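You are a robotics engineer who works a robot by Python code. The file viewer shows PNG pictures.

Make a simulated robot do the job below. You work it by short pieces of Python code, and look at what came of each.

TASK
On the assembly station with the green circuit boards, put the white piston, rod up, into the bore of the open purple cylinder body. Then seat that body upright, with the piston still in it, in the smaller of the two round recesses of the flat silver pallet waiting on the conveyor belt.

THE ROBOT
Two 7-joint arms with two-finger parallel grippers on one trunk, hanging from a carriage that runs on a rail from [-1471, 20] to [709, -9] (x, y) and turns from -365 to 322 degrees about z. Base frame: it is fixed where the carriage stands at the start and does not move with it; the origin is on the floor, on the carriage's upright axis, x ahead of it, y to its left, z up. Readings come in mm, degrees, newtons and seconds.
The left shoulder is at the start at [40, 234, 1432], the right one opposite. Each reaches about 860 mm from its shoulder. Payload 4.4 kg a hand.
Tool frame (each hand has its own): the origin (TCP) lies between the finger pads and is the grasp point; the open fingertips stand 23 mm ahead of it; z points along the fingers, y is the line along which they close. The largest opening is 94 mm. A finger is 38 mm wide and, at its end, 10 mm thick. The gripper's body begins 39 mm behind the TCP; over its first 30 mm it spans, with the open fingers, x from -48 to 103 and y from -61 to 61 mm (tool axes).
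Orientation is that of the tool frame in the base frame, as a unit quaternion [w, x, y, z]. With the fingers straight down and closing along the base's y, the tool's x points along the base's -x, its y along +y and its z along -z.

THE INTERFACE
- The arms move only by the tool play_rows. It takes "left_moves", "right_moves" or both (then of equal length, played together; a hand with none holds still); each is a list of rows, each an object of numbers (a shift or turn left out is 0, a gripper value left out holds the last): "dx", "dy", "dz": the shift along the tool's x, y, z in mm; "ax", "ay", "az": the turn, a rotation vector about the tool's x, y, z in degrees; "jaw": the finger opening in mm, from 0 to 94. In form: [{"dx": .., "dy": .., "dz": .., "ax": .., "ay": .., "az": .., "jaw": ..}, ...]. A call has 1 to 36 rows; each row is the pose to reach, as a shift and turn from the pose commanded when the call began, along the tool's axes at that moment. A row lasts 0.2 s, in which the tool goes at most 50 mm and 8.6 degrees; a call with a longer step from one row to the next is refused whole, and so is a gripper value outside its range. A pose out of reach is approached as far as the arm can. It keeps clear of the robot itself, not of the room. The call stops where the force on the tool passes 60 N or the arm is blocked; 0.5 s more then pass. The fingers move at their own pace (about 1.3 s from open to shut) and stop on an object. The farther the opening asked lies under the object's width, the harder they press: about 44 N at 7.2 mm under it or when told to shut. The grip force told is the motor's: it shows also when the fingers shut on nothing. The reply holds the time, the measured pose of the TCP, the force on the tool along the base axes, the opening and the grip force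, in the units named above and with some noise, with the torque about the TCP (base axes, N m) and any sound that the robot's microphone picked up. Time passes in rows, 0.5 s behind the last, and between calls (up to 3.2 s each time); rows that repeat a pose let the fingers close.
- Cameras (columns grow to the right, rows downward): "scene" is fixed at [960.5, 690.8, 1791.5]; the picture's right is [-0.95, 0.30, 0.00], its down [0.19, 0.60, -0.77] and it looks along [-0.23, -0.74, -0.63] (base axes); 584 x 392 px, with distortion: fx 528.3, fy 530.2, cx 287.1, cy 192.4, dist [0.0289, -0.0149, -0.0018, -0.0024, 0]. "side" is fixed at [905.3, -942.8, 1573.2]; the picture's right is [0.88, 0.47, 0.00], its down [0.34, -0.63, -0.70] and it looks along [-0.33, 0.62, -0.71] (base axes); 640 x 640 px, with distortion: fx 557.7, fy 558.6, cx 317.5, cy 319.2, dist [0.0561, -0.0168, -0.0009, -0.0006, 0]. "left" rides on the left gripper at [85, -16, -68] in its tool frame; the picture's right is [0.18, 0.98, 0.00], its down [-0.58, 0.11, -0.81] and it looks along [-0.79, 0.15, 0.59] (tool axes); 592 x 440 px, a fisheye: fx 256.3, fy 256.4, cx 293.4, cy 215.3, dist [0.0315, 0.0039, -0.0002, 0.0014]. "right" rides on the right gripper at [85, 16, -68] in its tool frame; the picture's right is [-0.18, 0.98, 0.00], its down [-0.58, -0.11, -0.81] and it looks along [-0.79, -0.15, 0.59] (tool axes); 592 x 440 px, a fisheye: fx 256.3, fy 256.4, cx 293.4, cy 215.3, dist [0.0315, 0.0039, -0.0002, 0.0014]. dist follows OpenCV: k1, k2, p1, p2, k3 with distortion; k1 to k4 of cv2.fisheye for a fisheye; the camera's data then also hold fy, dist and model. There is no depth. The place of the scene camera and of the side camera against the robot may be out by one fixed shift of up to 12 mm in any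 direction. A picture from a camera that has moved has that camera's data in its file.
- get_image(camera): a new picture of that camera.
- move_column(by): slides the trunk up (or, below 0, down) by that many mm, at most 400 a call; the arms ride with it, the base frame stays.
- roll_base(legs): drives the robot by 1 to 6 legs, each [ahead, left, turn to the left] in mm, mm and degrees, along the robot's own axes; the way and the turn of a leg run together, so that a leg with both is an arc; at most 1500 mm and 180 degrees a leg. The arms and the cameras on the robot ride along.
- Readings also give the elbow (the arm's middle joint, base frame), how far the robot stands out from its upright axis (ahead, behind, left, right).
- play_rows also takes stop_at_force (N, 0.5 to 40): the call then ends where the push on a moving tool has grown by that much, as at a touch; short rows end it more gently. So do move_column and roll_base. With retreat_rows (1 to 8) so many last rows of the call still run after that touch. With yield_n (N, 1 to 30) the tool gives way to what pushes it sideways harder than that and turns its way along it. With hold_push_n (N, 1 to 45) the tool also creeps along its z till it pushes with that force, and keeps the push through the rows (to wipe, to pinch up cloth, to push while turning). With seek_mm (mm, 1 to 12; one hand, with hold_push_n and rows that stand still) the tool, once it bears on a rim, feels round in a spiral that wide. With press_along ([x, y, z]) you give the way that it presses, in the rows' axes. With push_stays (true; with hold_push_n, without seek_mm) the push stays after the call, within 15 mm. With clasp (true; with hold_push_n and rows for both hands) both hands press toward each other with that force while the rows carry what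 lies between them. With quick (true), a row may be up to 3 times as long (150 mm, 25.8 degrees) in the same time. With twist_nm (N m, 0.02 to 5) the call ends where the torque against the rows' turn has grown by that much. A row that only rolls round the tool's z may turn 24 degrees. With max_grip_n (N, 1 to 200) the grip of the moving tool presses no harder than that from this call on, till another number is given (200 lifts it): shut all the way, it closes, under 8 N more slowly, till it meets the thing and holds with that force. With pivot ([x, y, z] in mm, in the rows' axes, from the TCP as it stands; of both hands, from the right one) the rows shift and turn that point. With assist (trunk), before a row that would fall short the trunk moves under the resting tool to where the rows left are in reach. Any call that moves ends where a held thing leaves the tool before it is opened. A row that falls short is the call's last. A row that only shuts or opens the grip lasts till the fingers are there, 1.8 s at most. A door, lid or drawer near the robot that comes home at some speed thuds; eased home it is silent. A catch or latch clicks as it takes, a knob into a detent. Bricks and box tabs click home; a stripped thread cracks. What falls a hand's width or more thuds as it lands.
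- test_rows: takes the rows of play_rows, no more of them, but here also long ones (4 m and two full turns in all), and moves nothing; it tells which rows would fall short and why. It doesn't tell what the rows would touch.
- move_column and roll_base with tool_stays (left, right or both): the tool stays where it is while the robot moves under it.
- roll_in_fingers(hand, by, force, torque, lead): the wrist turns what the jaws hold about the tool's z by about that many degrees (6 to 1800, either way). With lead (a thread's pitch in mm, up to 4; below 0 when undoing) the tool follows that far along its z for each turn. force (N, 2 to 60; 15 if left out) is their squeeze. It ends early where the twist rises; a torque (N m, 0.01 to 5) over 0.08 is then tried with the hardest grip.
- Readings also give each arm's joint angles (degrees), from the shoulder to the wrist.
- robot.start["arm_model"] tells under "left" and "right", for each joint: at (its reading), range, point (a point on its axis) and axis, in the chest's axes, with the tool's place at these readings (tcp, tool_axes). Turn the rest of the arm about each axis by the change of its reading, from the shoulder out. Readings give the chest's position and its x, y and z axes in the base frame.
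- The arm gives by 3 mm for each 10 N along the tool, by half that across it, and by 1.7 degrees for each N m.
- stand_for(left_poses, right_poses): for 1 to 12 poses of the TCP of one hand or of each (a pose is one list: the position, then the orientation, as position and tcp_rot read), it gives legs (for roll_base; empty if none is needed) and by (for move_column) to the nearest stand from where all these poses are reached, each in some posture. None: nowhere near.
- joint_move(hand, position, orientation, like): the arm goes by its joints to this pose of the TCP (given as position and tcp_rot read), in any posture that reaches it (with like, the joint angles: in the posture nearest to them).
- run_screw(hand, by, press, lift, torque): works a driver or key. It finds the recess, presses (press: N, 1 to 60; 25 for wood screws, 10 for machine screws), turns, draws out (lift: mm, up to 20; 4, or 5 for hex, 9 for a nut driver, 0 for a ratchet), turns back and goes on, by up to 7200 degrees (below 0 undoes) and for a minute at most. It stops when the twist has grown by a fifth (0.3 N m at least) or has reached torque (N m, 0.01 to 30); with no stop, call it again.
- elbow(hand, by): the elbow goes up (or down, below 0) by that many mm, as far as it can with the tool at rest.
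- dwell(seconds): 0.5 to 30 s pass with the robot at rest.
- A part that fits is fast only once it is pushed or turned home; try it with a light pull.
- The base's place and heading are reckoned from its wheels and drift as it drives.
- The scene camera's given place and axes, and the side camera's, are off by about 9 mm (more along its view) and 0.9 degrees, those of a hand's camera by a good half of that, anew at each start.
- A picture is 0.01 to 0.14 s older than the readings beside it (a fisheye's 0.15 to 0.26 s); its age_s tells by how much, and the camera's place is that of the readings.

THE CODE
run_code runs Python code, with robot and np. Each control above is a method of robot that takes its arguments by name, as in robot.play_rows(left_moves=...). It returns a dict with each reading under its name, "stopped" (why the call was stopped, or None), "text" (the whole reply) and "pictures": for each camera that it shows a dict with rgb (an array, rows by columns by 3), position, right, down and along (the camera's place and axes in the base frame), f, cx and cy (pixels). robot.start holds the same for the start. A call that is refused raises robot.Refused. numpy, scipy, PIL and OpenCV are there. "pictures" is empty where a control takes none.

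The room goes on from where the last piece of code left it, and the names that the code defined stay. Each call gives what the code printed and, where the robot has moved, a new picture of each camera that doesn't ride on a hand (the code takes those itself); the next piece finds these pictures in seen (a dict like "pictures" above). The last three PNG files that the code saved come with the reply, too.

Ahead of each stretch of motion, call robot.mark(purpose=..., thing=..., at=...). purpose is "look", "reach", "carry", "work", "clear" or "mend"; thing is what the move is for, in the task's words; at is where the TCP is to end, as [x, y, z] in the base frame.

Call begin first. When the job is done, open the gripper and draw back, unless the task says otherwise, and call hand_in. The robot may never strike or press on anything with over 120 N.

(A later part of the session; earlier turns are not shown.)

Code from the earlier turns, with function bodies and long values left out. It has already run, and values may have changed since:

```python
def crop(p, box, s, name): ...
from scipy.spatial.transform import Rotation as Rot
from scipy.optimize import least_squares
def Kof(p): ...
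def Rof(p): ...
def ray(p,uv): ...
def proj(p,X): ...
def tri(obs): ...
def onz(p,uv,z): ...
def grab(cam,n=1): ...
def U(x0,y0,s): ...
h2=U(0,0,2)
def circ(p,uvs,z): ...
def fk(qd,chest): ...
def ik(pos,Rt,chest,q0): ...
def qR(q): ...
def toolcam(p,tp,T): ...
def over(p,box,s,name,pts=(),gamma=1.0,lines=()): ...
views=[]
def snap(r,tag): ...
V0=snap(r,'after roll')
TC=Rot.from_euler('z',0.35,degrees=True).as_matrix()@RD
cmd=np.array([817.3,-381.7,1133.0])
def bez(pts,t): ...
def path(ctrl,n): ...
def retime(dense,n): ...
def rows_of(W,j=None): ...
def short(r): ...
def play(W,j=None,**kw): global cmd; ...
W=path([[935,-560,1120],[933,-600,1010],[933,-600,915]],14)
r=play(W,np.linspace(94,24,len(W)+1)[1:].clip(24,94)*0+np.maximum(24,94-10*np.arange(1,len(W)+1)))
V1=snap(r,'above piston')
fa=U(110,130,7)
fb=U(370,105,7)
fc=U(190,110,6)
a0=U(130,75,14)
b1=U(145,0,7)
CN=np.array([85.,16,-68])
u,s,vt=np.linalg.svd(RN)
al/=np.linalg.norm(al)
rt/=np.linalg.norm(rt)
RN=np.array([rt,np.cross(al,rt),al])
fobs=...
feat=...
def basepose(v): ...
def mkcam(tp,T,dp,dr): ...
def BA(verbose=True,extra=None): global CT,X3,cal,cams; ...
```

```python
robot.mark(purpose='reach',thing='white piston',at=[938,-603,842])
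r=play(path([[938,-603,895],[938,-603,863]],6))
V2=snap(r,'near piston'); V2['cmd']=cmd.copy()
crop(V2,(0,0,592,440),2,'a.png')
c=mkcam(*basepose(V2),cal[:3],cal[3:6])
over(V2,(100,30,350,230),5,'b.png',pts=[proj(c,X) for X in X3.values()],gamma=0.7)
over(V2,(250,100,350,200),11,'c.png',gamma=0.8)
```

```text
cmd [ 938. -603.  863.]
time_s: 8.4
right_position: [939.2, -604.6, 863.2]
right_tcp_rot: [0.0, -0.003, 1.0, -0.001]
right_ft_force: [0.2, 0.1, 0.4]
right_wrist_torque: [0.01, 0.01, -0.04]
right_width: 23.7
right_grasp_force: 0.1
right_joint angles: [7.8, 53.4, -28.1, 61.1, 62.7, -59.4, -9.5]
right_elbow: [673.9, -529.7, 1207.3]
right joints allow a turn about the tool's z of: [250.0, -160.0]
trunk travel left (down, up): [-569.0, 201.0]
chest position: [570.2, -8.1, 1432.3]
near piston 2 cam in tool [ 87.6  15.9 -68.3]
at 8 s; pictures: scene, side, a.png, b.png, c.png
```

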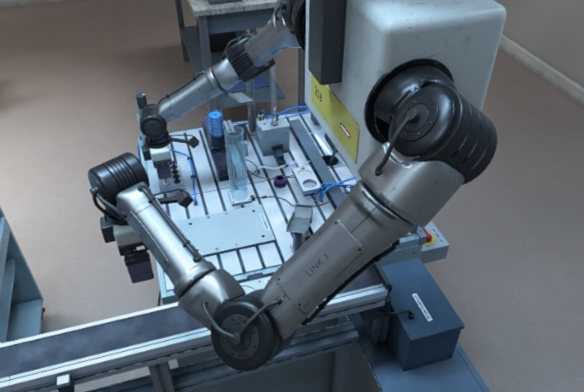

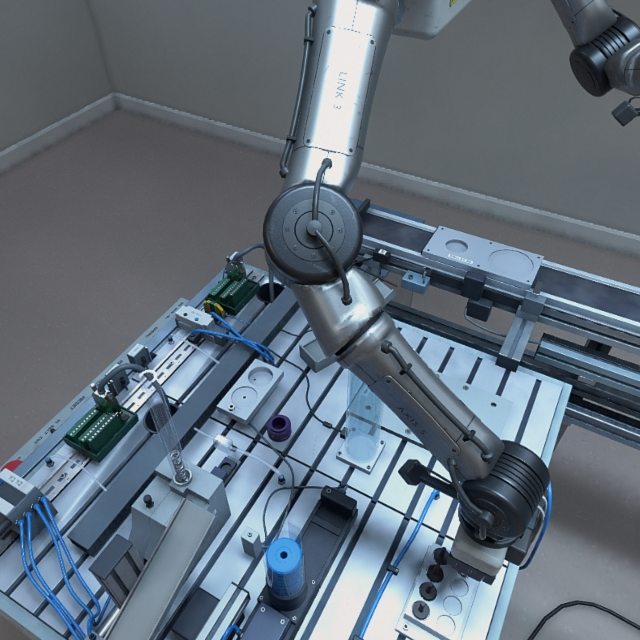

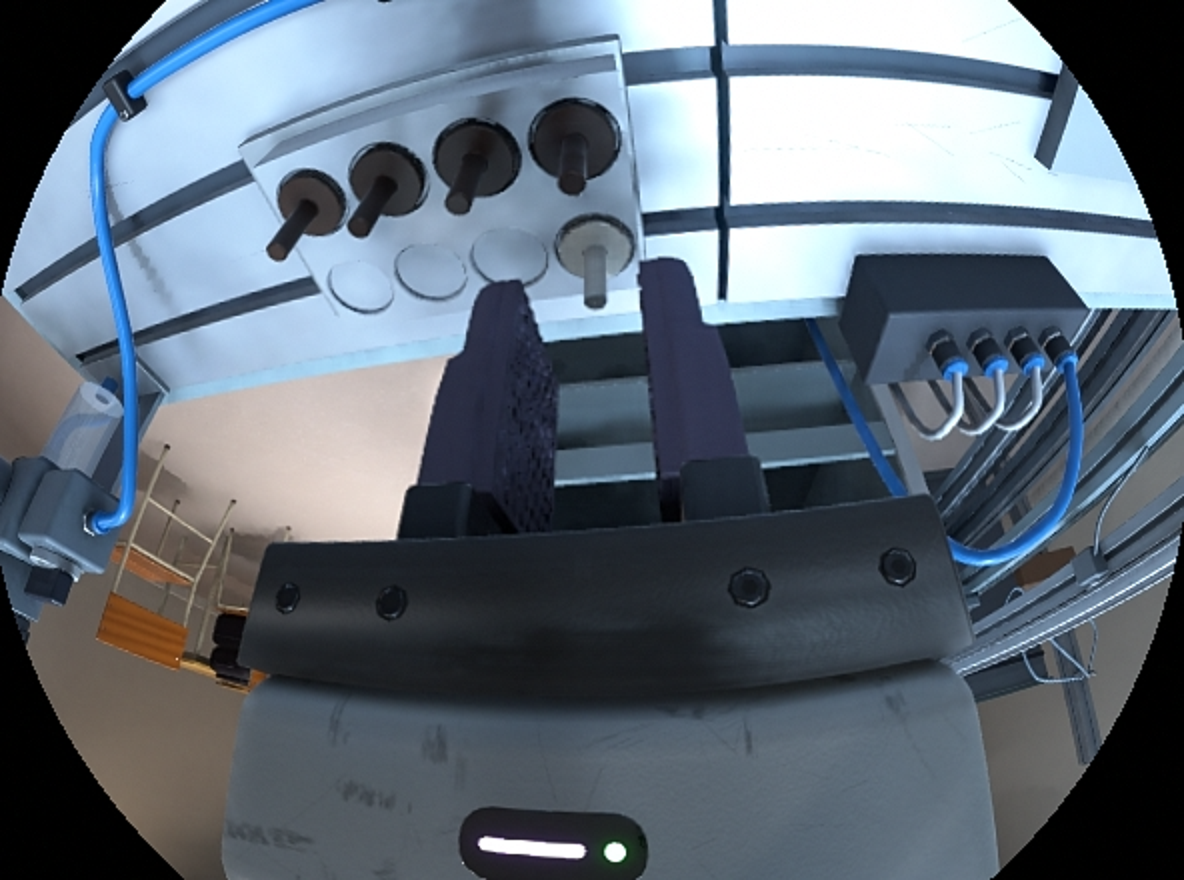

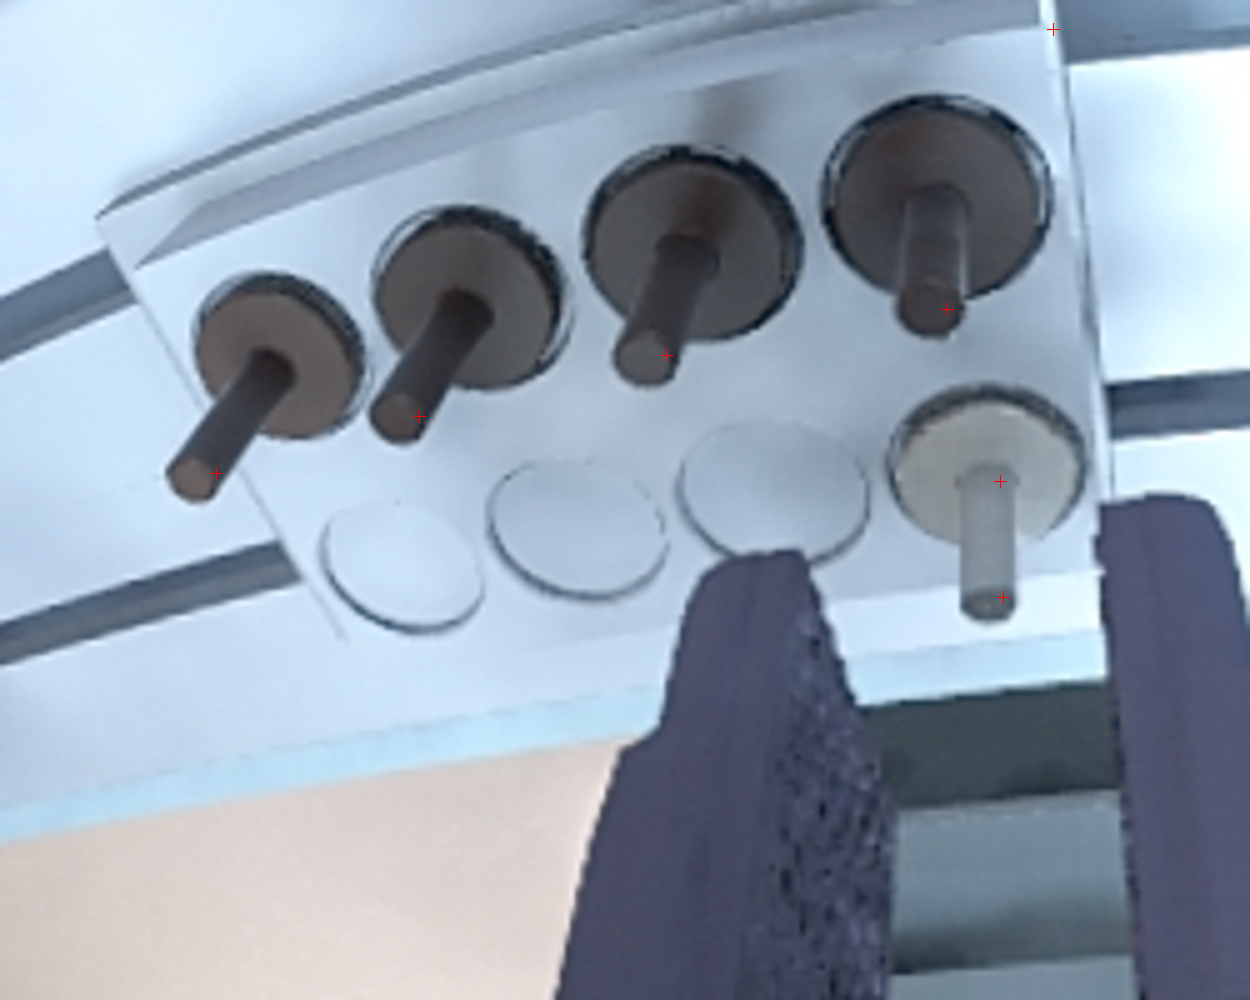

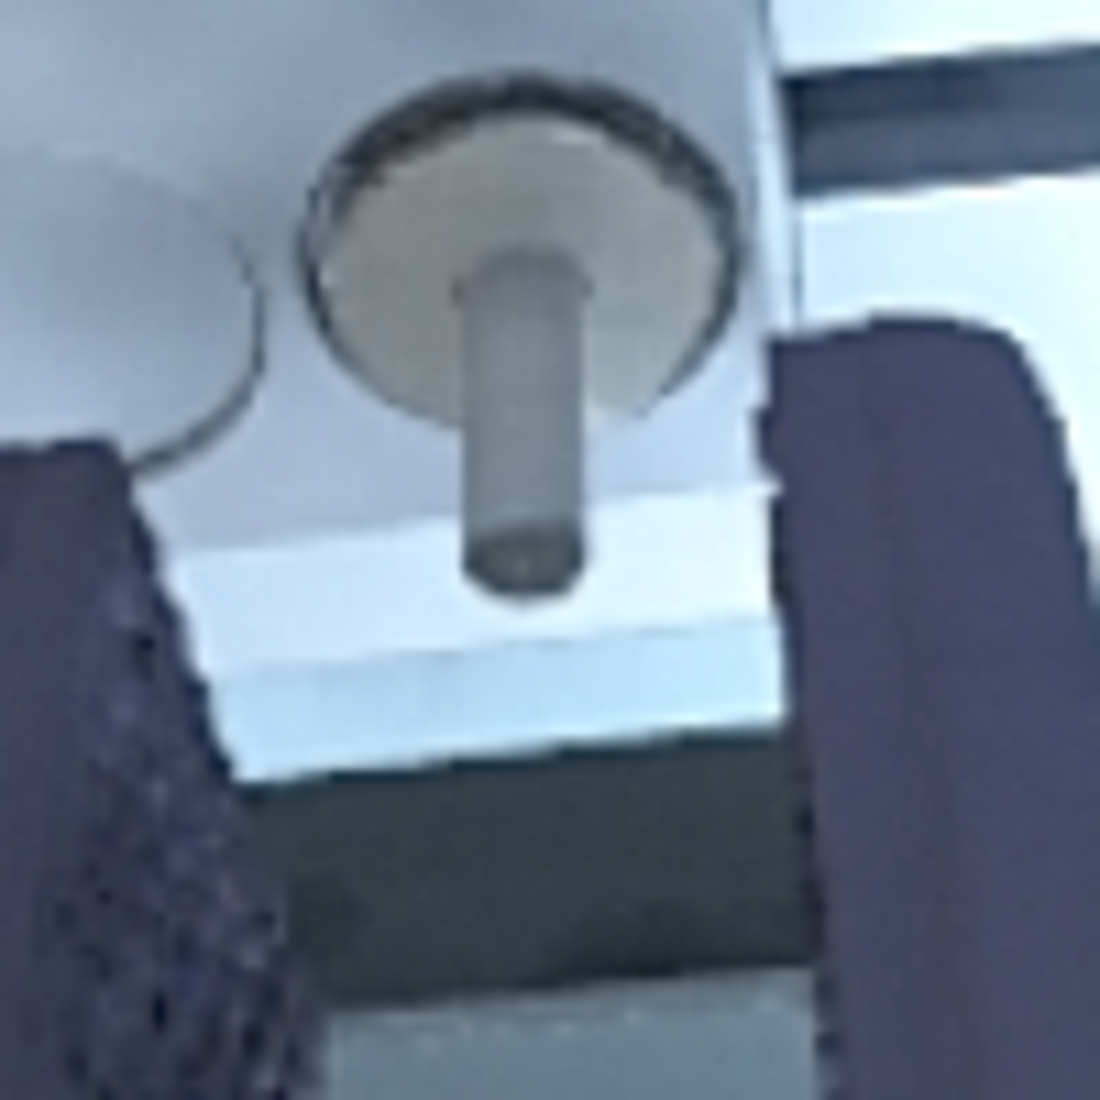

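```python
b2=U(100,30,5); c2=U(250,100,11)
for n,uv in {'wtop':c2(524,563),'wbase':c2(523,283),'b1':b2(930,310),'b2':b2(645,357),'b3':b2(398,417),'b4':b2(192,479),'trayc':b2(1039,27),'basec':h2(619,35),'seam':h2(722,299),'valvec':h2(880,315),'reg':h2(96,521)}.items(): feat[n].append((2,uv))
CH=np.array([570.1,-8.0,1432.3]); CR=Rot.from_euler('z',0.0064).as_matrix()
def fkb(r):
    t,T,_=fk(r['right_joint angles'],np.zeros(3)); return CH+CR@t,CR@T
def campose(v):
    T=Rof(v).T@RN; return v['position']-T@CN,T
for v in views:
    print(v['cmd'],'read',(v['tp']-v['cmd']).round(1),'cam',(campose(v)[0]-v['cmd']).round(1),'fk',(fkb(v['r'])[0]-v['cmd']).round(1), [np.degrees(Rot.from_matrix(T@TC.T).as_rotvec()).round(2) for T in (campose(v)[1],fkb(v['r'])[1])])
def basepose(v):
    tp=0.35*v['cmd']+0.45*fkb(v['r'])[0]+0.1*v['tp']+0.1*campose(v)[0]
    return tp,Rot.from_matrix([campose(v)[1],fkb(v['r'])[1]]).mean().as_matrix()
ex=lambda X:np.r_[(X['wtop']-X['wbase'])[:2]/.2,[(X[k][2]-X['wtop'][2])/.3 for k in('b1','b2','b3','b4')]]
BA(extra=ex)
print(circ(cams[2],[c2(322,275),c2(520,113),c2(724,265),c2(640,410),c2(400,408),c2(370,180)],X3['wbase'][2]))
print(circ(cams[2],[c2(463,565),c2(524,523),c2(586,558),c2(524,603)],X3['wtop'][2]))
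print('rod in tool',cams[2]['T'].T@(X3['wtop']-cams[2]['tp']))
```

```text
[ 817.3 -381.7 1133. ] read [0.  0.2 0.8] cam [-0.6  0.3 -0.8] fk [-0.6 -1.2 -0. ] [array([0.03, 0.05, 0.14]), array([-0.04, -0.02,  0.11])]
[ 933. -600.  915.] read [ 1.5 -0.7 -2. ] cam [ 0.8  0.  -0.6] fk [ 1.  -0.3 -1. ] [array([-0.14,  0.07,  0.12]), array([-0.03,  0.02,  0.09])]
[ 938. -603.  863.] read [ 1.2 -1.6  0.2] cam [-1.5 -1.6  0.4] fk [-0.2 -1.5  0.2] [array([-0.06,  0.05,  0.04]), array([-0.06, -0.02,  0.04])]
94.1 -1 1 tip [0.6 0.3]
94.1 -1 -1 tip [-0.2  0.1]
94.1 1 1 tip [ 0.  -0.4]
94.1 1 -1 tip [0.6 4.8]
94.1 -1 1 rear [-0.  -0.5]
94.1 1 1 rear [-0.1  0. ]
23.7 -1 1 tip [-0.2 -0.2]
23.7 -1 -1 tip [-0.6  0.6]
23.7 1 1 tip [-0.1 -0.2]
23.7 -1 1 rear [ 0.4 -0.6]
23.7 1 1 rear [0.4 2.1]
wtop [ 938.6 -603.5  827.8] [[0.0, -0.0], [0.1, 0.5], [-0.0, -0.3]]
wbase [ 938.6 -603.5  805.7] [[0.3, -0.1], [0.0, -0.4], [-0.1, 0.3]]
b1 [ 905.7 -602.9  827.8] [[-0.0, 0.1], [-0.0, -0.0], [0.0, 0.0]]
b2 [ 905.  -628.   827.8] [[-0.2, 0.0], [-0.1, -0.1], [0.1, 0.1]]
b3 [ 904.7 -653.1  827.8] [[0.1, 0.0], [0.0, -0.1], [-0.0, 0.1]]
b4 [ 904.4 -678.4  827.8] [[0.1, 0.2], [-0.1, -0.1], [0.0, -0.0]]
trayc [ 889.1 -590.4  804. ] [[0.2, 0.3], [-0.2, 0.0], [0.1, -0.1]]
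basec [ 885.4 -588.   779.9] [[-0.0, 0.1], [0.2, 0.1], [-0.2, -0.1]]
hole [ 897.8 -422.   787.7] [[-0.1, -0.2], [0.0, 0.1]]
seam [ 987.1 -561.6  776. ] [[0.2, -0.5], [-0.0, -0.3], [-0.1, 0.5]]
valvec [ 971.4 -511.8  806.8] [[-0.2, 0.8], [-0.2, 0.7], [0.3, -0.9]]
reg [ 961.2 -811.8  871.8] [[-0.2, -0.8], [-0.1, 0.3], [0.2, -0.0]]
dp [-4.44 -2.41  2.77] dr [ 0.2  -0.21 -0.19] g,hw,tip,rear [  1.46  17.69  22.97 -28.06]
after roll [ 817.  -382.2 1132.9] cmd [ 817.3 -381.7 1133. ]
above piston [ 933.9 -600.5  914.9] cmd [ 933. -600.  915.]
near piston [ 937.6 -603.7  862.7] cmd [ 938. -603.  863.]
(array([ 938.52, -603.31]), np.float64(20.42), array([ 0.11,  0.08,  0.04, -0.08,  0.04, -0.2 ]))
(array([ 938.84, -603.48]), np.float64(5.2), array([ 0.21, -0.24,  0.2 , -0.21]))
rod in tool [-0.98720596  0.23494546 34.84256959]
at 8 s; pictures: none, as the robot has not moved
```

```python
robot.mark(purpose='reach',thing='white piston',at=[938.8,-603,843])
W=path([[938.8,-603,853],[938.8,-603,843]],5)
W=list(W)+[W[-1]]*2
r=play(W,[22,20,18,16,16,16,0],max_grip_n=20)
V3=snap(r,'grip piston'); V3['cmd']=cmd.copy()
crop(V3,(0,0,592,440),2,'a.png')
over(V3,(90,40,350,240),5,'b.png',gamma=0.7)
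over(V3,(250,110,350,210),11,'c.png',gamma=0.6)
```

```text
cmd [ 938.8 -603.   843. ]
time_s: 10.6
right_position: [940.1, -603.2, 843.7]
right_tcp_rot: [0.0, -0.003, 1.0, 0.0]
right_ft_force: [-0.2, -0.4, -1.2]
right_mean force: [0.01, -0.02, 0.06]
right_wrist_torque: [0.01, 0.02, 0.01]
right_width: 4.6
right_grasp_force: 25.9
right_joint angles: [9.7, 50.5, -28.7, 55.9, 62.0, -57.9, -12.2]
right_elbow: [682.1, -519.9, 1191.5]
right joints allow a turn about the tool's z of: [250.0, -160.0]
trunk travel left (down, up): [-569.0, 201.0]
chest position: [570.1, -8.1, 1432.3]
grip piston 3 cam in tool [ 85.8  16.6 -67.6]
at 11 s; pictures: scene, side, a.png, b.png, c.png
```

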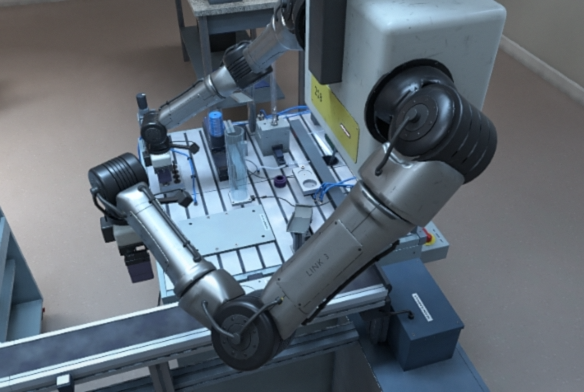

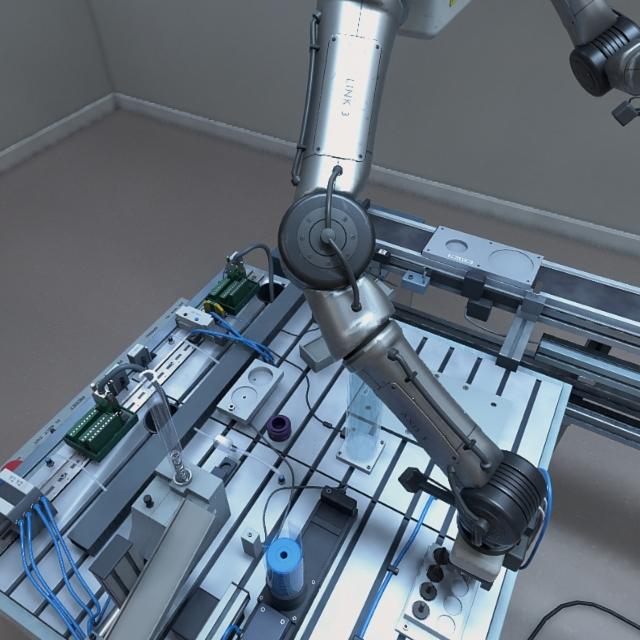

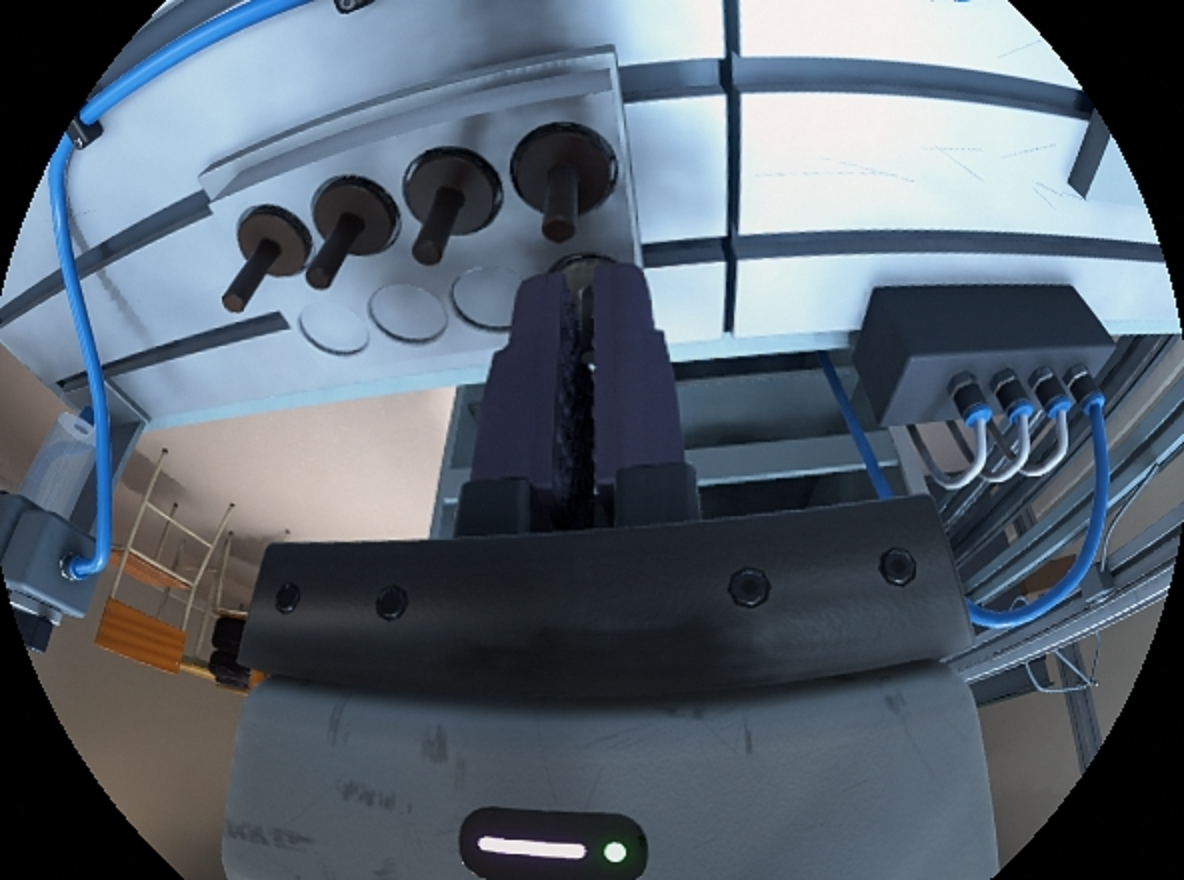

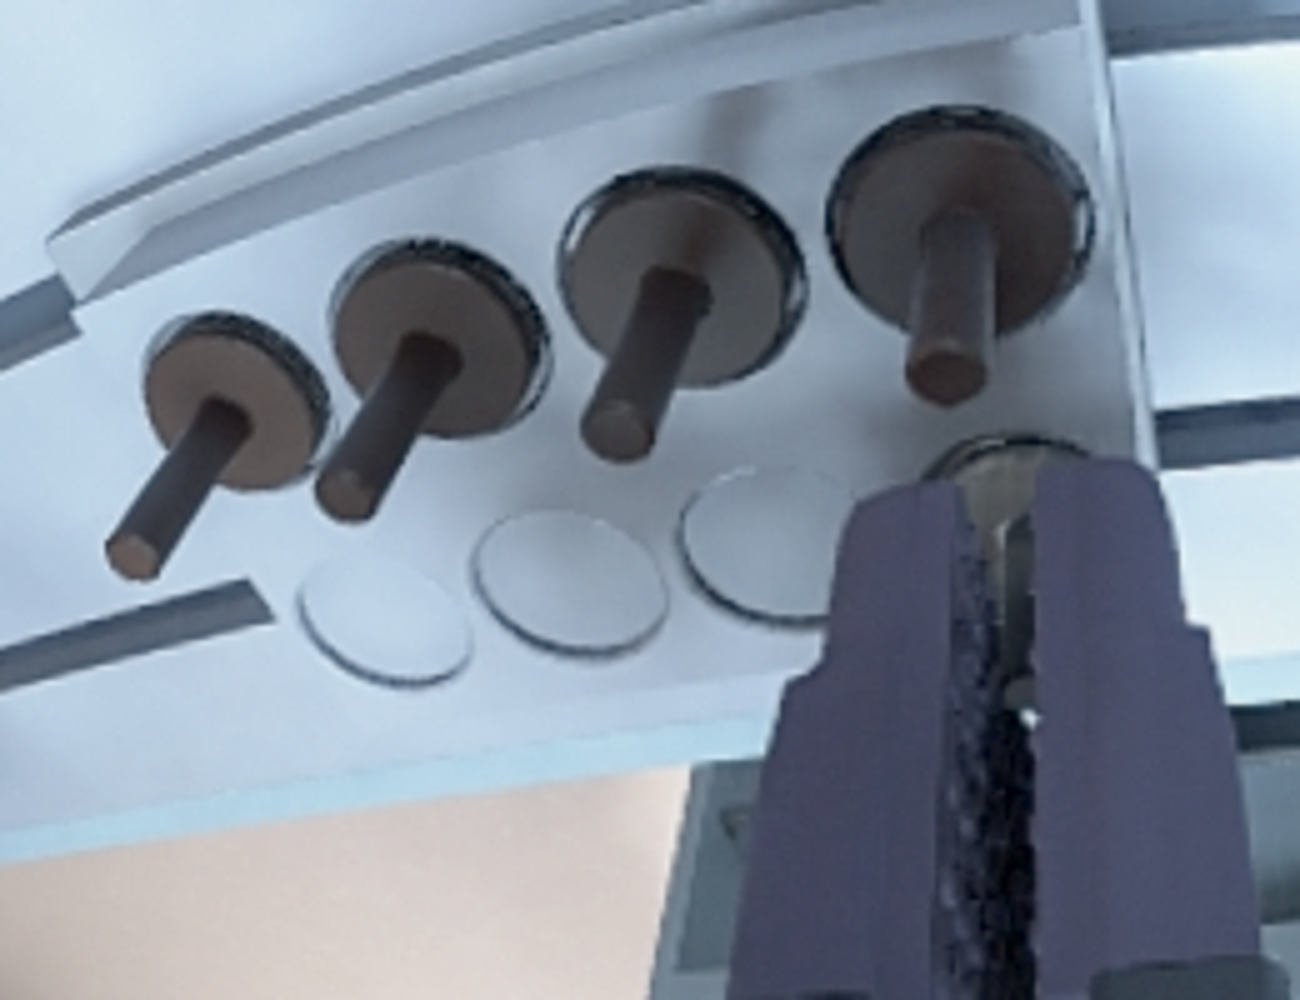

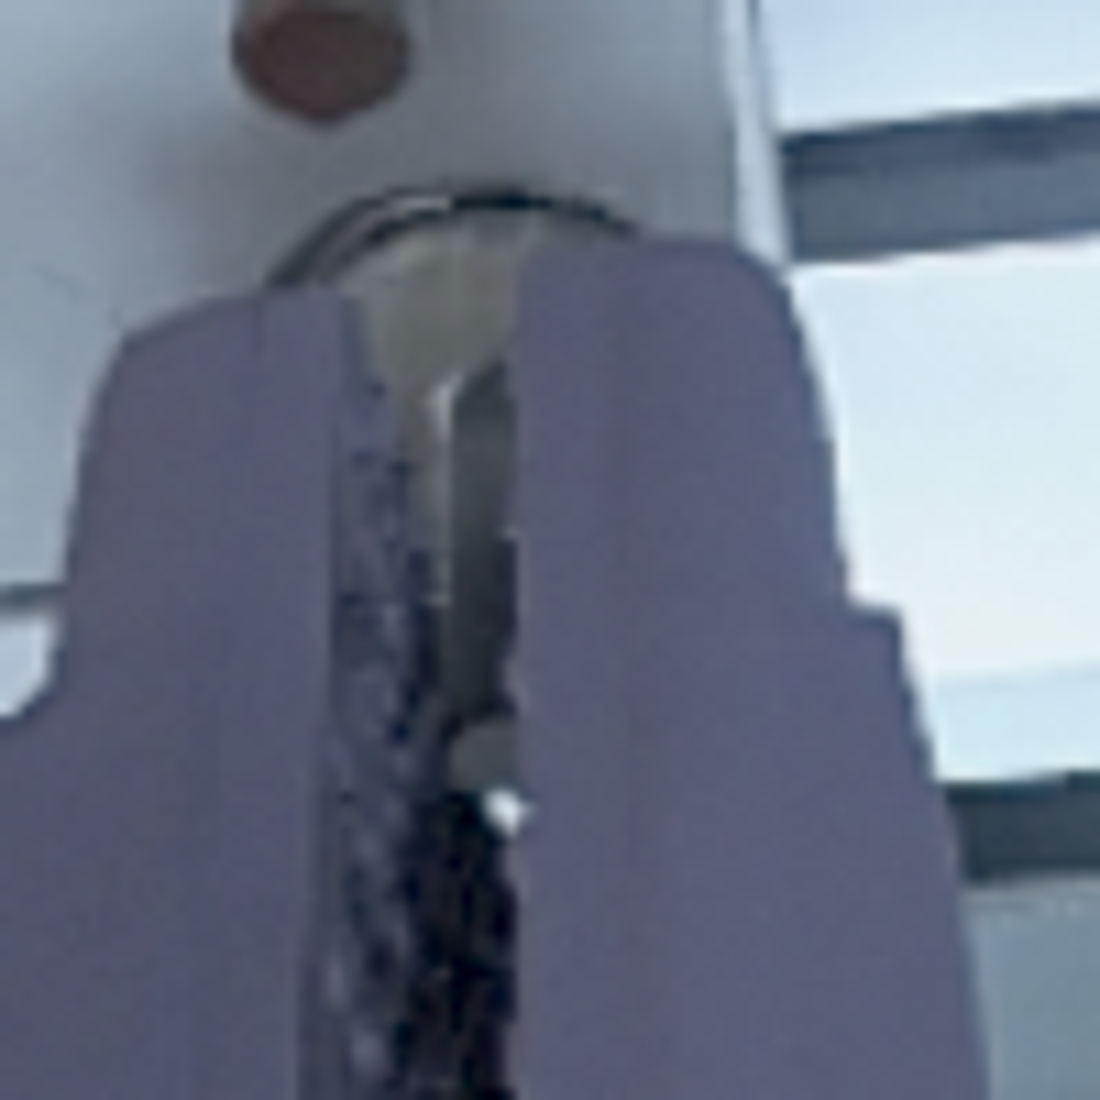

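```python
b3=U(90,40,5); c3=U(250,110,11)
for n,uv in {'b1':b3(946,376),'b2':b3(617,431),'b3':b3(346,495),'b4':b3(134,557),'trayc':b3(1079,24),'basec':h2(613,44),'seam':h2(729,332),'valvec':h2(908,355),'reg':h2(71,567)}.items(): feat[n].append((3,uv))
fobs+= [(4.6,-1,1,'tip',c3(352,285),.7),(4.6,1,1,'tip',c3(522,257),.7)]
BA(extra=ex)
print('rod in tool',cams[3]['T'].T@(X3['wtop']-cams[3]['tp']))
def ring(c,d,n=60): 
    t=np.linspace(0,2*np.pi,n); return np.array(c)+np.c_[d/2*np.cos(t),d/2*np.sin(t),0*t]
over(V3,(250,110,350,210),11,'c.png',gamma=0.6,lines=[proj(cams[3],ring(X3['wtop'],5.4)),proj(cams[3],ring(X3['wbase'],20.4)),proj(cams[3],ring(X3['wbase'],6))])
def clear(W):
    obs={'tube':(740,-497,30,1020),'spring':(570,-702,10,1102),'mag':(745,-730,45,960),'chute':(655,-215,35,885),'sbox':(580,-715,58,885)}
    parts=[(-20,20,-25,25,-45),(-48,48,-61,61,39),(-105,-48,-15,45,45),(-62,62,-62,62,100)]
    out={}
    for k,(x,y,rr,zt) in obs.items():
        m=1e9
        for w in W:
            for x0,x1,y0,y1,z0 in parts:
                dx=max(w[0]+x0-x,0,x-w[0]-x1); dy=max(w[1]+y0-y,0,y-w[1]-y1)
                m=min(m,np.hypot(max(np.hypot(dx,dy)-rr,0),max(w[2]+z0-zt,0)))
        out[k]=round(m)
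    return out
ctrl=[[938.8,-603,900],[938.8,-603,960],[900,-620,1080],[607,-600,1090],[607,-524,1030],[607,-524,905]]
W=path(ctrl,24); print(W.round(0)); print(clear(path(ctrl,200))); print(robot.test_rows(right_moves=rows_of(W))['text'])
```

```text
94.1 -1 1 tip [0.7 0.2]
94.1 -1 -1 tip [-0.1 -0. ]
94.1 1 1 tip [ 0.1 -0.5]
94.1 1 -1 tip [0.7 4.8]
94.1 -1 1 rear [-0.  -0.6]
94.1 1 1 rear [-0.2  0.1]
23.7 -1 1 tip [-0.3 -0.3]
23.7 -1 -1 tip [-0.6  0.6]
23.7 1 1 tip [ 0.1 -0.4]
23.7 -1 1 rear [-0.  -0.6]
23.7 1 1 rear [0.5 2. ]
4.6 -1 1 tip [0.3 0.3]
4.6 1 1 tip [-0.4  0.7]
wtop [ 938.  -603.7  829. ] [[-0.0, -0.0], [0.1, 0.5], [-0.0, -0.3]]
wbase [ 938.  -603.7  806.9] [[0.2, -0.1], [0.0, -0.4], [-0.1, 0.3]]
b1 [ 905.2 -603.2  829. ] [[-0.1, 0.1], [-0.1, 0.1], [-0.1, 0.2], [0.2, -0.3]]
b2 [ 904.5 -628.2  829. ] [[-0.2, 0.1], [-0.1, -0.0], [0.1, 0.2], [0.1, -0.2]]
b3 [ 904.2 -653.2  828.9] [[0.1, 0.1], [0.1, -0.1], [0.1, 0.1], [-0.1, 0.0]]
b4 [ 903.9 -678.3  828.9] [[0.1, 0.2], [0.1, -0.0], [0.3, -0.1], [-0.4, 0.1]]
trayc [ 888.7 -590.6  805.3] [[0.1, 0.4], [-0.1, 0.1], [0.2, 0.0], [-0.1, -0.2]]
basec [ 885.  -588.5  780.4] [[-0.0, -0.0], [-0.1, 0.1], [-0.6, -0.2], [0.6, 0.1]]
hole [ 897.5 -422.5  788.4] [[-0.1, -0.2], [0.0, 0.1]]
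seam [ 987.1 -561.9  775.9] [[0.5, -0.7], [-0.1, -0.5], [-0.1, 0.1], [-0.0, 0.4]]
valvec [ 969.9 -512.4  809. ] [[-0.6, 0.8], [0.4, 0.5], [1.3, -0.8], [-1.5, -0.0]]
reg [ 959.2 -809.9  873.9] [[-0.2, -1.0], [-0.4, 0.1], [-0.3, 0.0], [1.2, 0.1]]
dp [-4.25 -2.22  2.55] dr [ 0.27 -0.22 -0.14] g,hw,tip,rear [  1.67  17.77  22.97 -28.22]
after roll [ 817.  -382.3 1132.9] cmd [ 817.3 -381.7 1133. ]
above piston [ 933.8 -600.7  915.3] cmd [ 933. -600.  915.]
near piston [ 937.5 -603.9  863.2] cmd [ 938. -603.  863.]
grip piston [ 939.3 -602.7  842.3] cmd [ 938.8 -603.   843. ]
rod in tool [ 1.28161563 -0.99225618 13.27061121]
[[ 939. -603.  846.]
 [ 939. -603.  854.]
 [ 939. -603.  867.]
 [ 937. -603.  884.]
 [ 934. -604.  905.]
 [ 926. -605.  928.]
 [ 913. -605.  952.]
 [ 894. -605.  975.]
 [ 870. -604.  996.]
 [ 842. -602. 1013.]
 [ 812. -599. 1027.]
 [ 779. -594. 1036.]
 [ 745. -588. 1042.]
 [ 712. -580. 1042.]
 [ 681. -571. 1037.]
 [ 653. -560. 1027.]
 [ 632. -549. 1010.]
 [ 618. -539.  988.]
 [ 611. -532.  966.]
 [ 608. -527.  946.]
 [ 607. -525.  929.]
 [ 607. -524.  916.]
 [ 607. -524.  908.]
 [ 607. -524.  905.]]
{'tube': 28, 'spring': 77, 'mag': 73, 'chute': 221, 'sbox': 93}
every row is in reach
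at 11 s; pictures: scene, side, c.png
```

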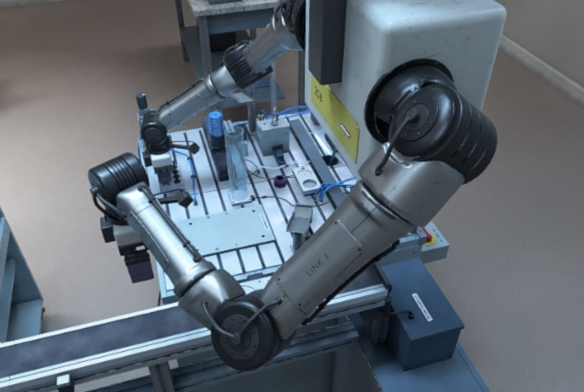

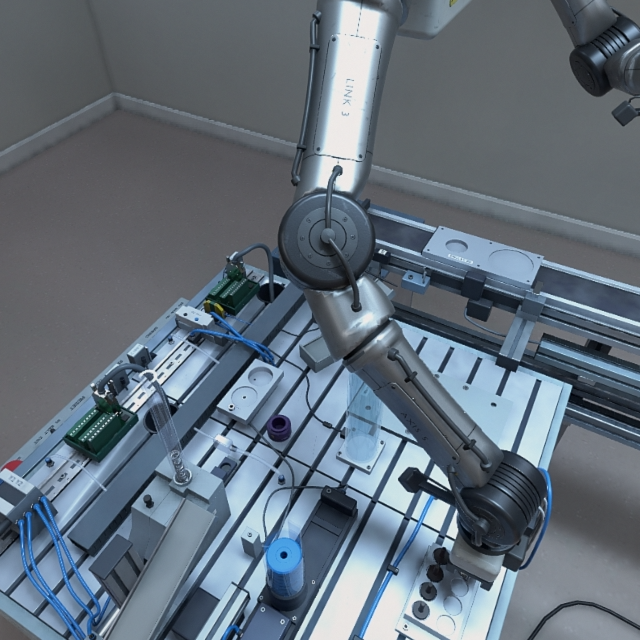

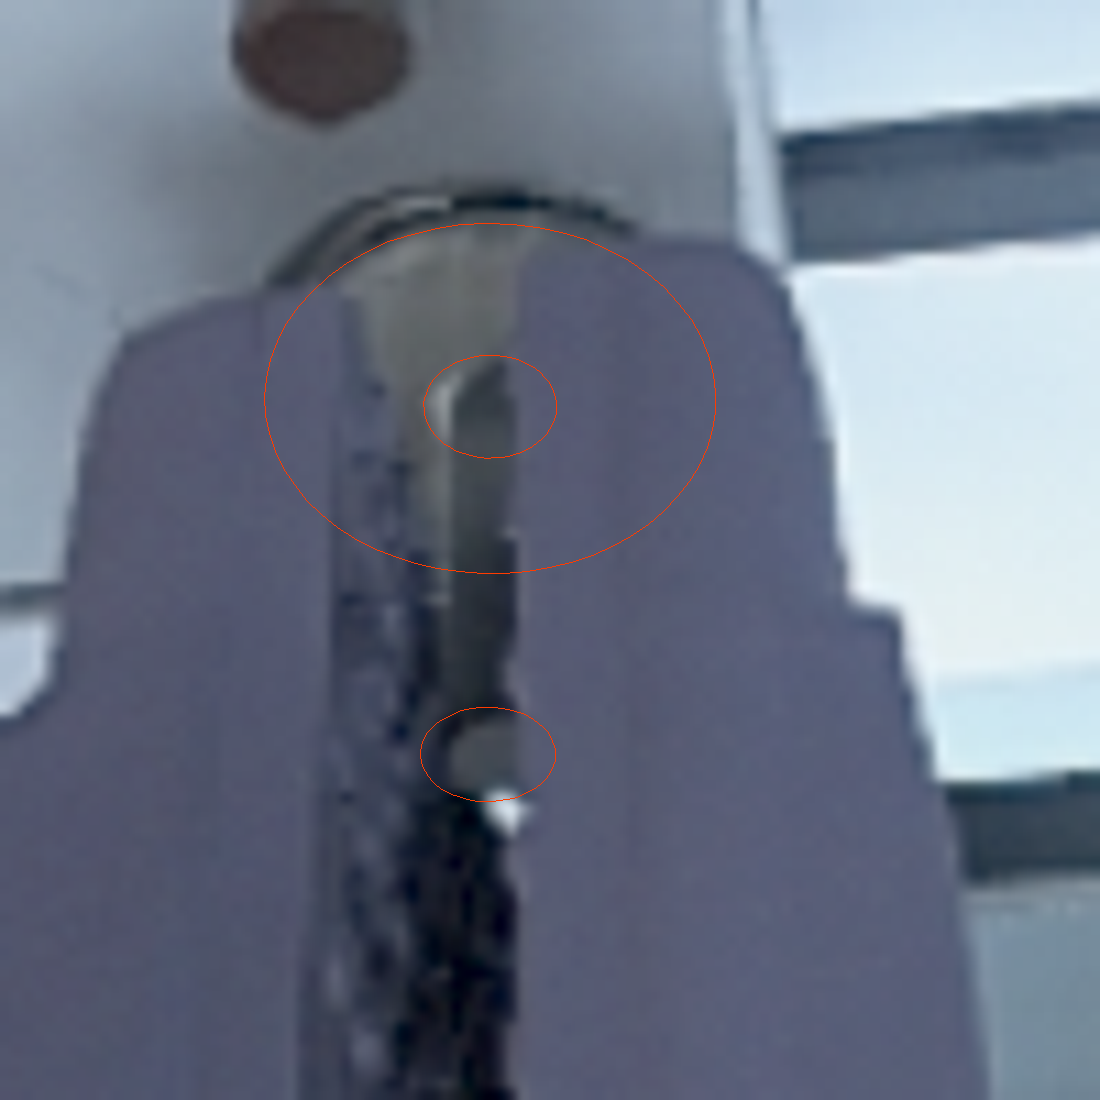

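```python
ctrl=[[938.8,-603,900],[938.8,-603,970],[910,-640,1085],[607,-610,1090],[607,-524,1030],[607,-524,910]]
print(clear(path(ctrl,200)))
robot.mark(purpose='carry',thing='white piston',at=[607,-524,830])
r=play(path(ctrl,24))
V4=snap(r,'above body'); V4['cmd']=cmd.copy()
crop(V4,(0,0,592,440),2,'a.png')
over(V4,(240,30,350,200),7,'b.png',gamma=0.6)
```

```text
{'tube': 35, 'spring': 73, 'mag': 67, 'chute': 222, 'sbox': 96}
cmd [ 607. -524.  910.]
time_s: 15.8
right_position: [606.5, -523.8, 911.5]
right_tcp_rot: [0.0, -0.003, 1.0, 0.0]
right_ft_force: [-0.1, 0.2, -0.1]
right_wrist_torque: [-0.03, 0.01, -0.02]
right_width: 4.7
right_grasp_force: 22.3
right_joint angles: [23.9, 87.6, -115.9, 109.5, -5.4, -21.8, 96.0]
right_elbow: [619.2, -614.3, 1387.8]
right joints allow a turn about the tool's z of: [70.0, -270.0]
trunk travel left (down, up): [-569.0, 201.0]
chest position: [570.1, -8.1, 1432.3]
above body 4 cam in tool [ 85.7  15.7 -68.3]
at 16 s; pictures: scene, side, a.png, b.png
```

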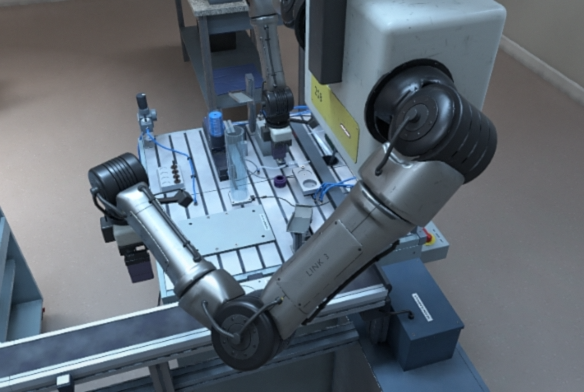

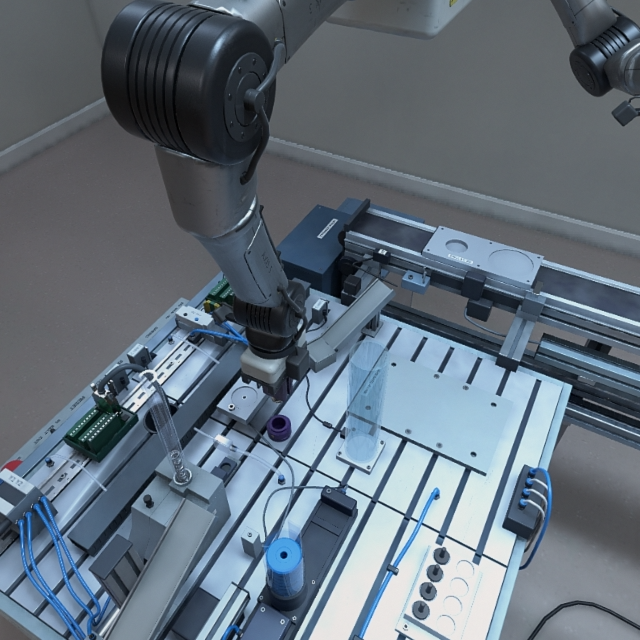

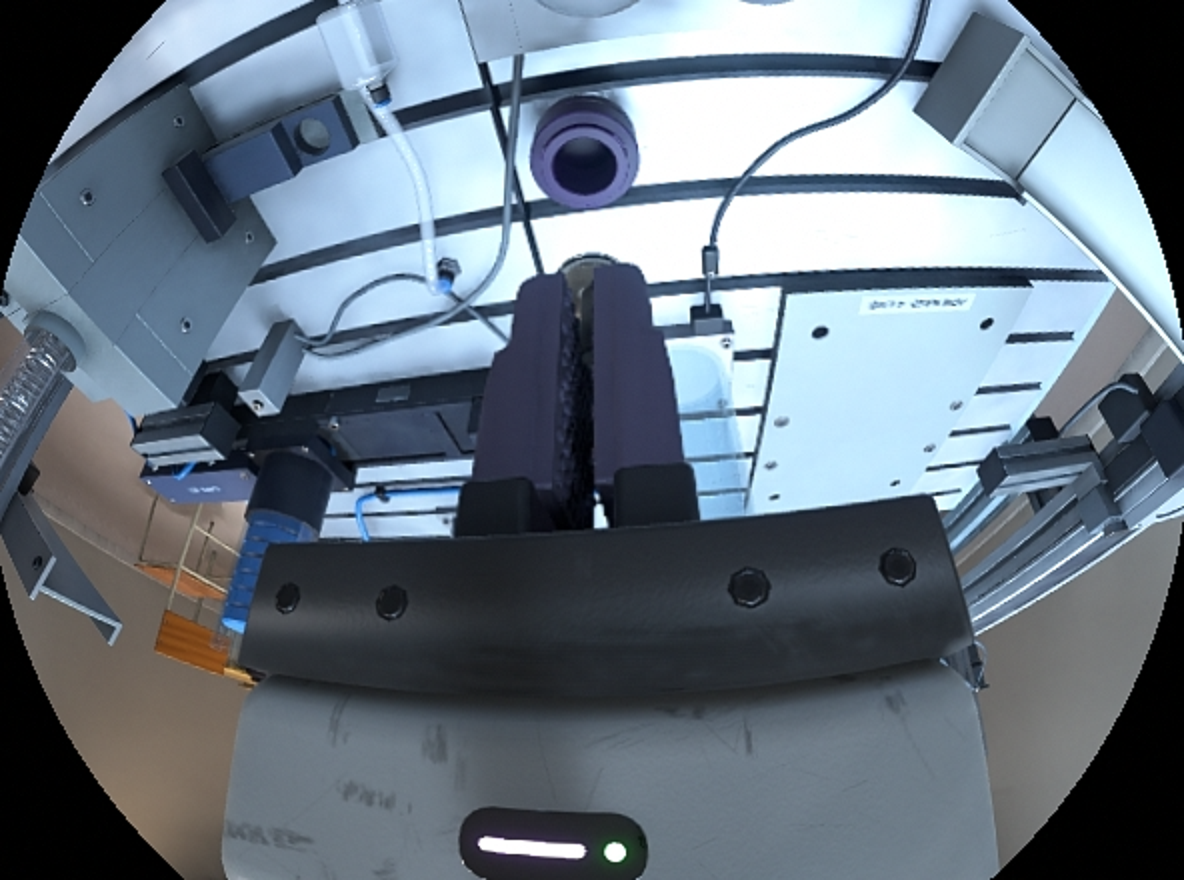

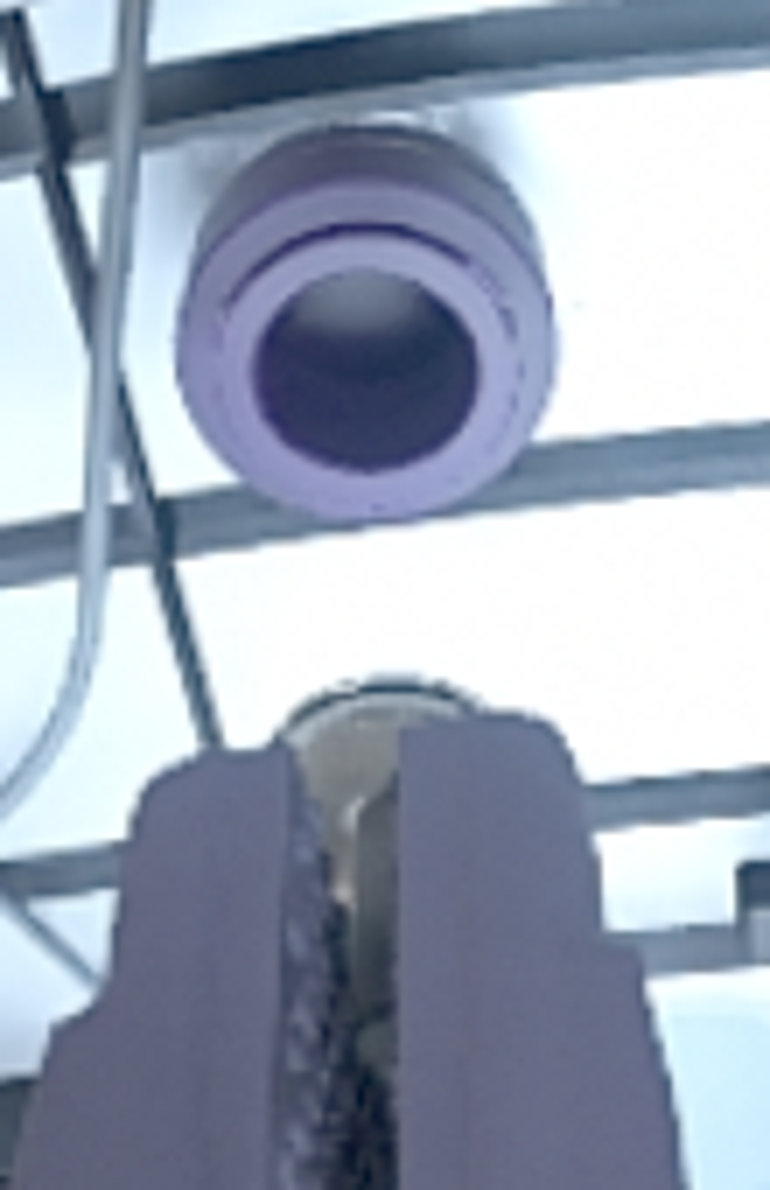

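```python
from scipy.ndimage import map_coordinates, gaussian_filter1d
def edges(cam,c,d,sign=0,rng=2.5,angs=None,chan=None,minG=3):
    img=cam['rgb'].astype(float); g=img.mean(2) if chan is None else chan(img)
    angs=np.radians(np.arange(0,360,5) if angs is None else angs); out=[]
    for t in angs:
        e=lambda t,r:proj(cam,np.array(c)+r*np.array([np.cos(t),np.sin(t),0]))
        p=e(t,d/2); tg=e(t+.01,d/2)-p; n=np.array([tg[1],-tg[0]]); n/=np.linalg.norm(n)
        if n@(e(t,d/2+.1)-p)<0: n=-n
        s=np.arange(-rng-1.5,rng+1.51,.1); q=p+s[:,None]*n
        v=map_coordinates(g,[q[:,1],q[:,0]],order=3,mode='nearest'); gr=gaussian_filter1d(v,4,order=1)*10
        sc=np.abs(gr) if sign==0 else sign*gr; sc[np.abs(s)>rng]=-1e9; i=np.argmax(sc)
        if sc[i]>minG and abs(s[i])<rng-.15: out.append(q[i])
    return np.array(out)
def fitc(cam,uv,z):
    X=onz(cam,uv,z)[:,:2]; c,d,_=circ(cam,uv,z)
    s=least_squares(lambda x:np.linalg.norm(X-x[:2],axis=1)-x[2]/2,[*c,d],loss='cauchy',f_scale=.15)
    return s.x.round(2),len(uv),round(float(np.median(np.abs(s.fun))),2)
def camof(v):
    tp,T=basepose(v); c=mkcam(tp,T,cal[:3],cal[3:6]); c['tp']=tp;c['T']=T;c['rgb']=v['rgb']; return c
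def srcs(v): print(v['cmd'],'read',(v['tp']-v['cmd']).round(1),'cam',(campose(v)[0]-v['cmd']).round(1),'fk',(fkb(v['r'])[0]-v['cmd']).round(1), [np.degrees(Rot.from_matrix(T@TC.T).as_rotvec()).round(2) for T in (campose(v)[1],fkb(v['r'])[1])])
srcs(V3);srcs(V4)
c4=camof(V4); b4=U(240,30,7)
c,d,_=circ(c4,[b4(253,372),b4(366,267),b4(480,368),b4(368,473)],805); print(c,d)
E4=edges(c4,[*c,805],d,1)
O4=edges(c4,[*c,800],40,1,rng=4,angs=np.arange(-95,96,5),chan=lambda im:-(im[...,2]+im[...,0]-2*im[...,1]),minG=1)
for z in (801,803,805,807): print(z,fitc(c4,E4,z),fitc(c4,O4,z-5))
# slot pitch for the table height
for z in (776,778,780,782):
    print(z,[onz(c4,h2(*u),z).round(1) for u in [(760,54),(800,178),(860,269)]])
print(onz(c4,h2(820,332),788.4),onz(c4,h2(986.5,323),788.4),onz(c4,h2(774,497),788.4))
over(V4,(230,0,560,280),4,'a.png',gamma=0.8,pts=[])
over(seen['side'],(240,370,320,450),12,'b.png',gamma=0.7)
over(seen['scene'],(250,135,310,195),14,'c.png',gamma=0.7)
```

```text
[ 938.8 -603.   843. ] read [ 1.3 -0.2  0.7] cam [0.4 0.3 0.2] fk [ 0.1 -0.3  0.3] [array([-0.15,  0.13,  0.05]), array([-0.02,  0.01, -0.02])]
[ 607. -524.  910.] read [-0.5  0.2  1.5] cam [-1.2 -0.   1.7] fk [-0.8 -0.1  0.9] [array([-0.03,  0.04,  0.07]), array([-0.01, -0.03,  0.07])]
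[ 602.82 -526.3 ] 22.92
801 (array([ 604.78, -526.83,   23.4 ]), 72, 0.08) (array([ 604.91, -526.82,   40.51]), 39, 0.1)
803 (array([ 603.88, -526.64,   23.13]), 72, 0.08) (array([ 604.03, -526.64,   40.06]), 39, 0.1)
805 (array([ 602.97, -526.46,   22.87]), 72, 0.08) (array([ 603.15, -526.46,   39.62]), 39, 0.1)
807 (array([ 602.07, -526.28,   22.6 ]), 72, 0.07) (array([ 602.27, -526.28,   39.17]), 39, 0.1)
776 [array([ 576.2, -456.4,  776. ]), array([ 631.2, -438.1,  776. ]), array([ 683.7, -400.5,  776. ])]
778 [array([ 575.7, -456.9,  778. ]), array([ 630.1, -438.8,  778. ]), array([ 682.1, -401.6,  778. ])]
780 [array([ 575.2, -457.5,  780. ]), array([ 629.1, -439.6,  780. ]), array([ 680.5, -402.7,  780. ])]
782 [array([ 574.7, -458. ,  782. ]), array([ 628. , -440.3,  782. ]), array([ 678.9, -403.8,  782. ])]
[ 714.14316729 -421.75739895  788.4       ] [ 715.49589583 -314.50798115  788.4       ] [ 893.81339249 -425.3050384   788.4       ]
at 16 s; pictures: a.png, b.png, c.png
```

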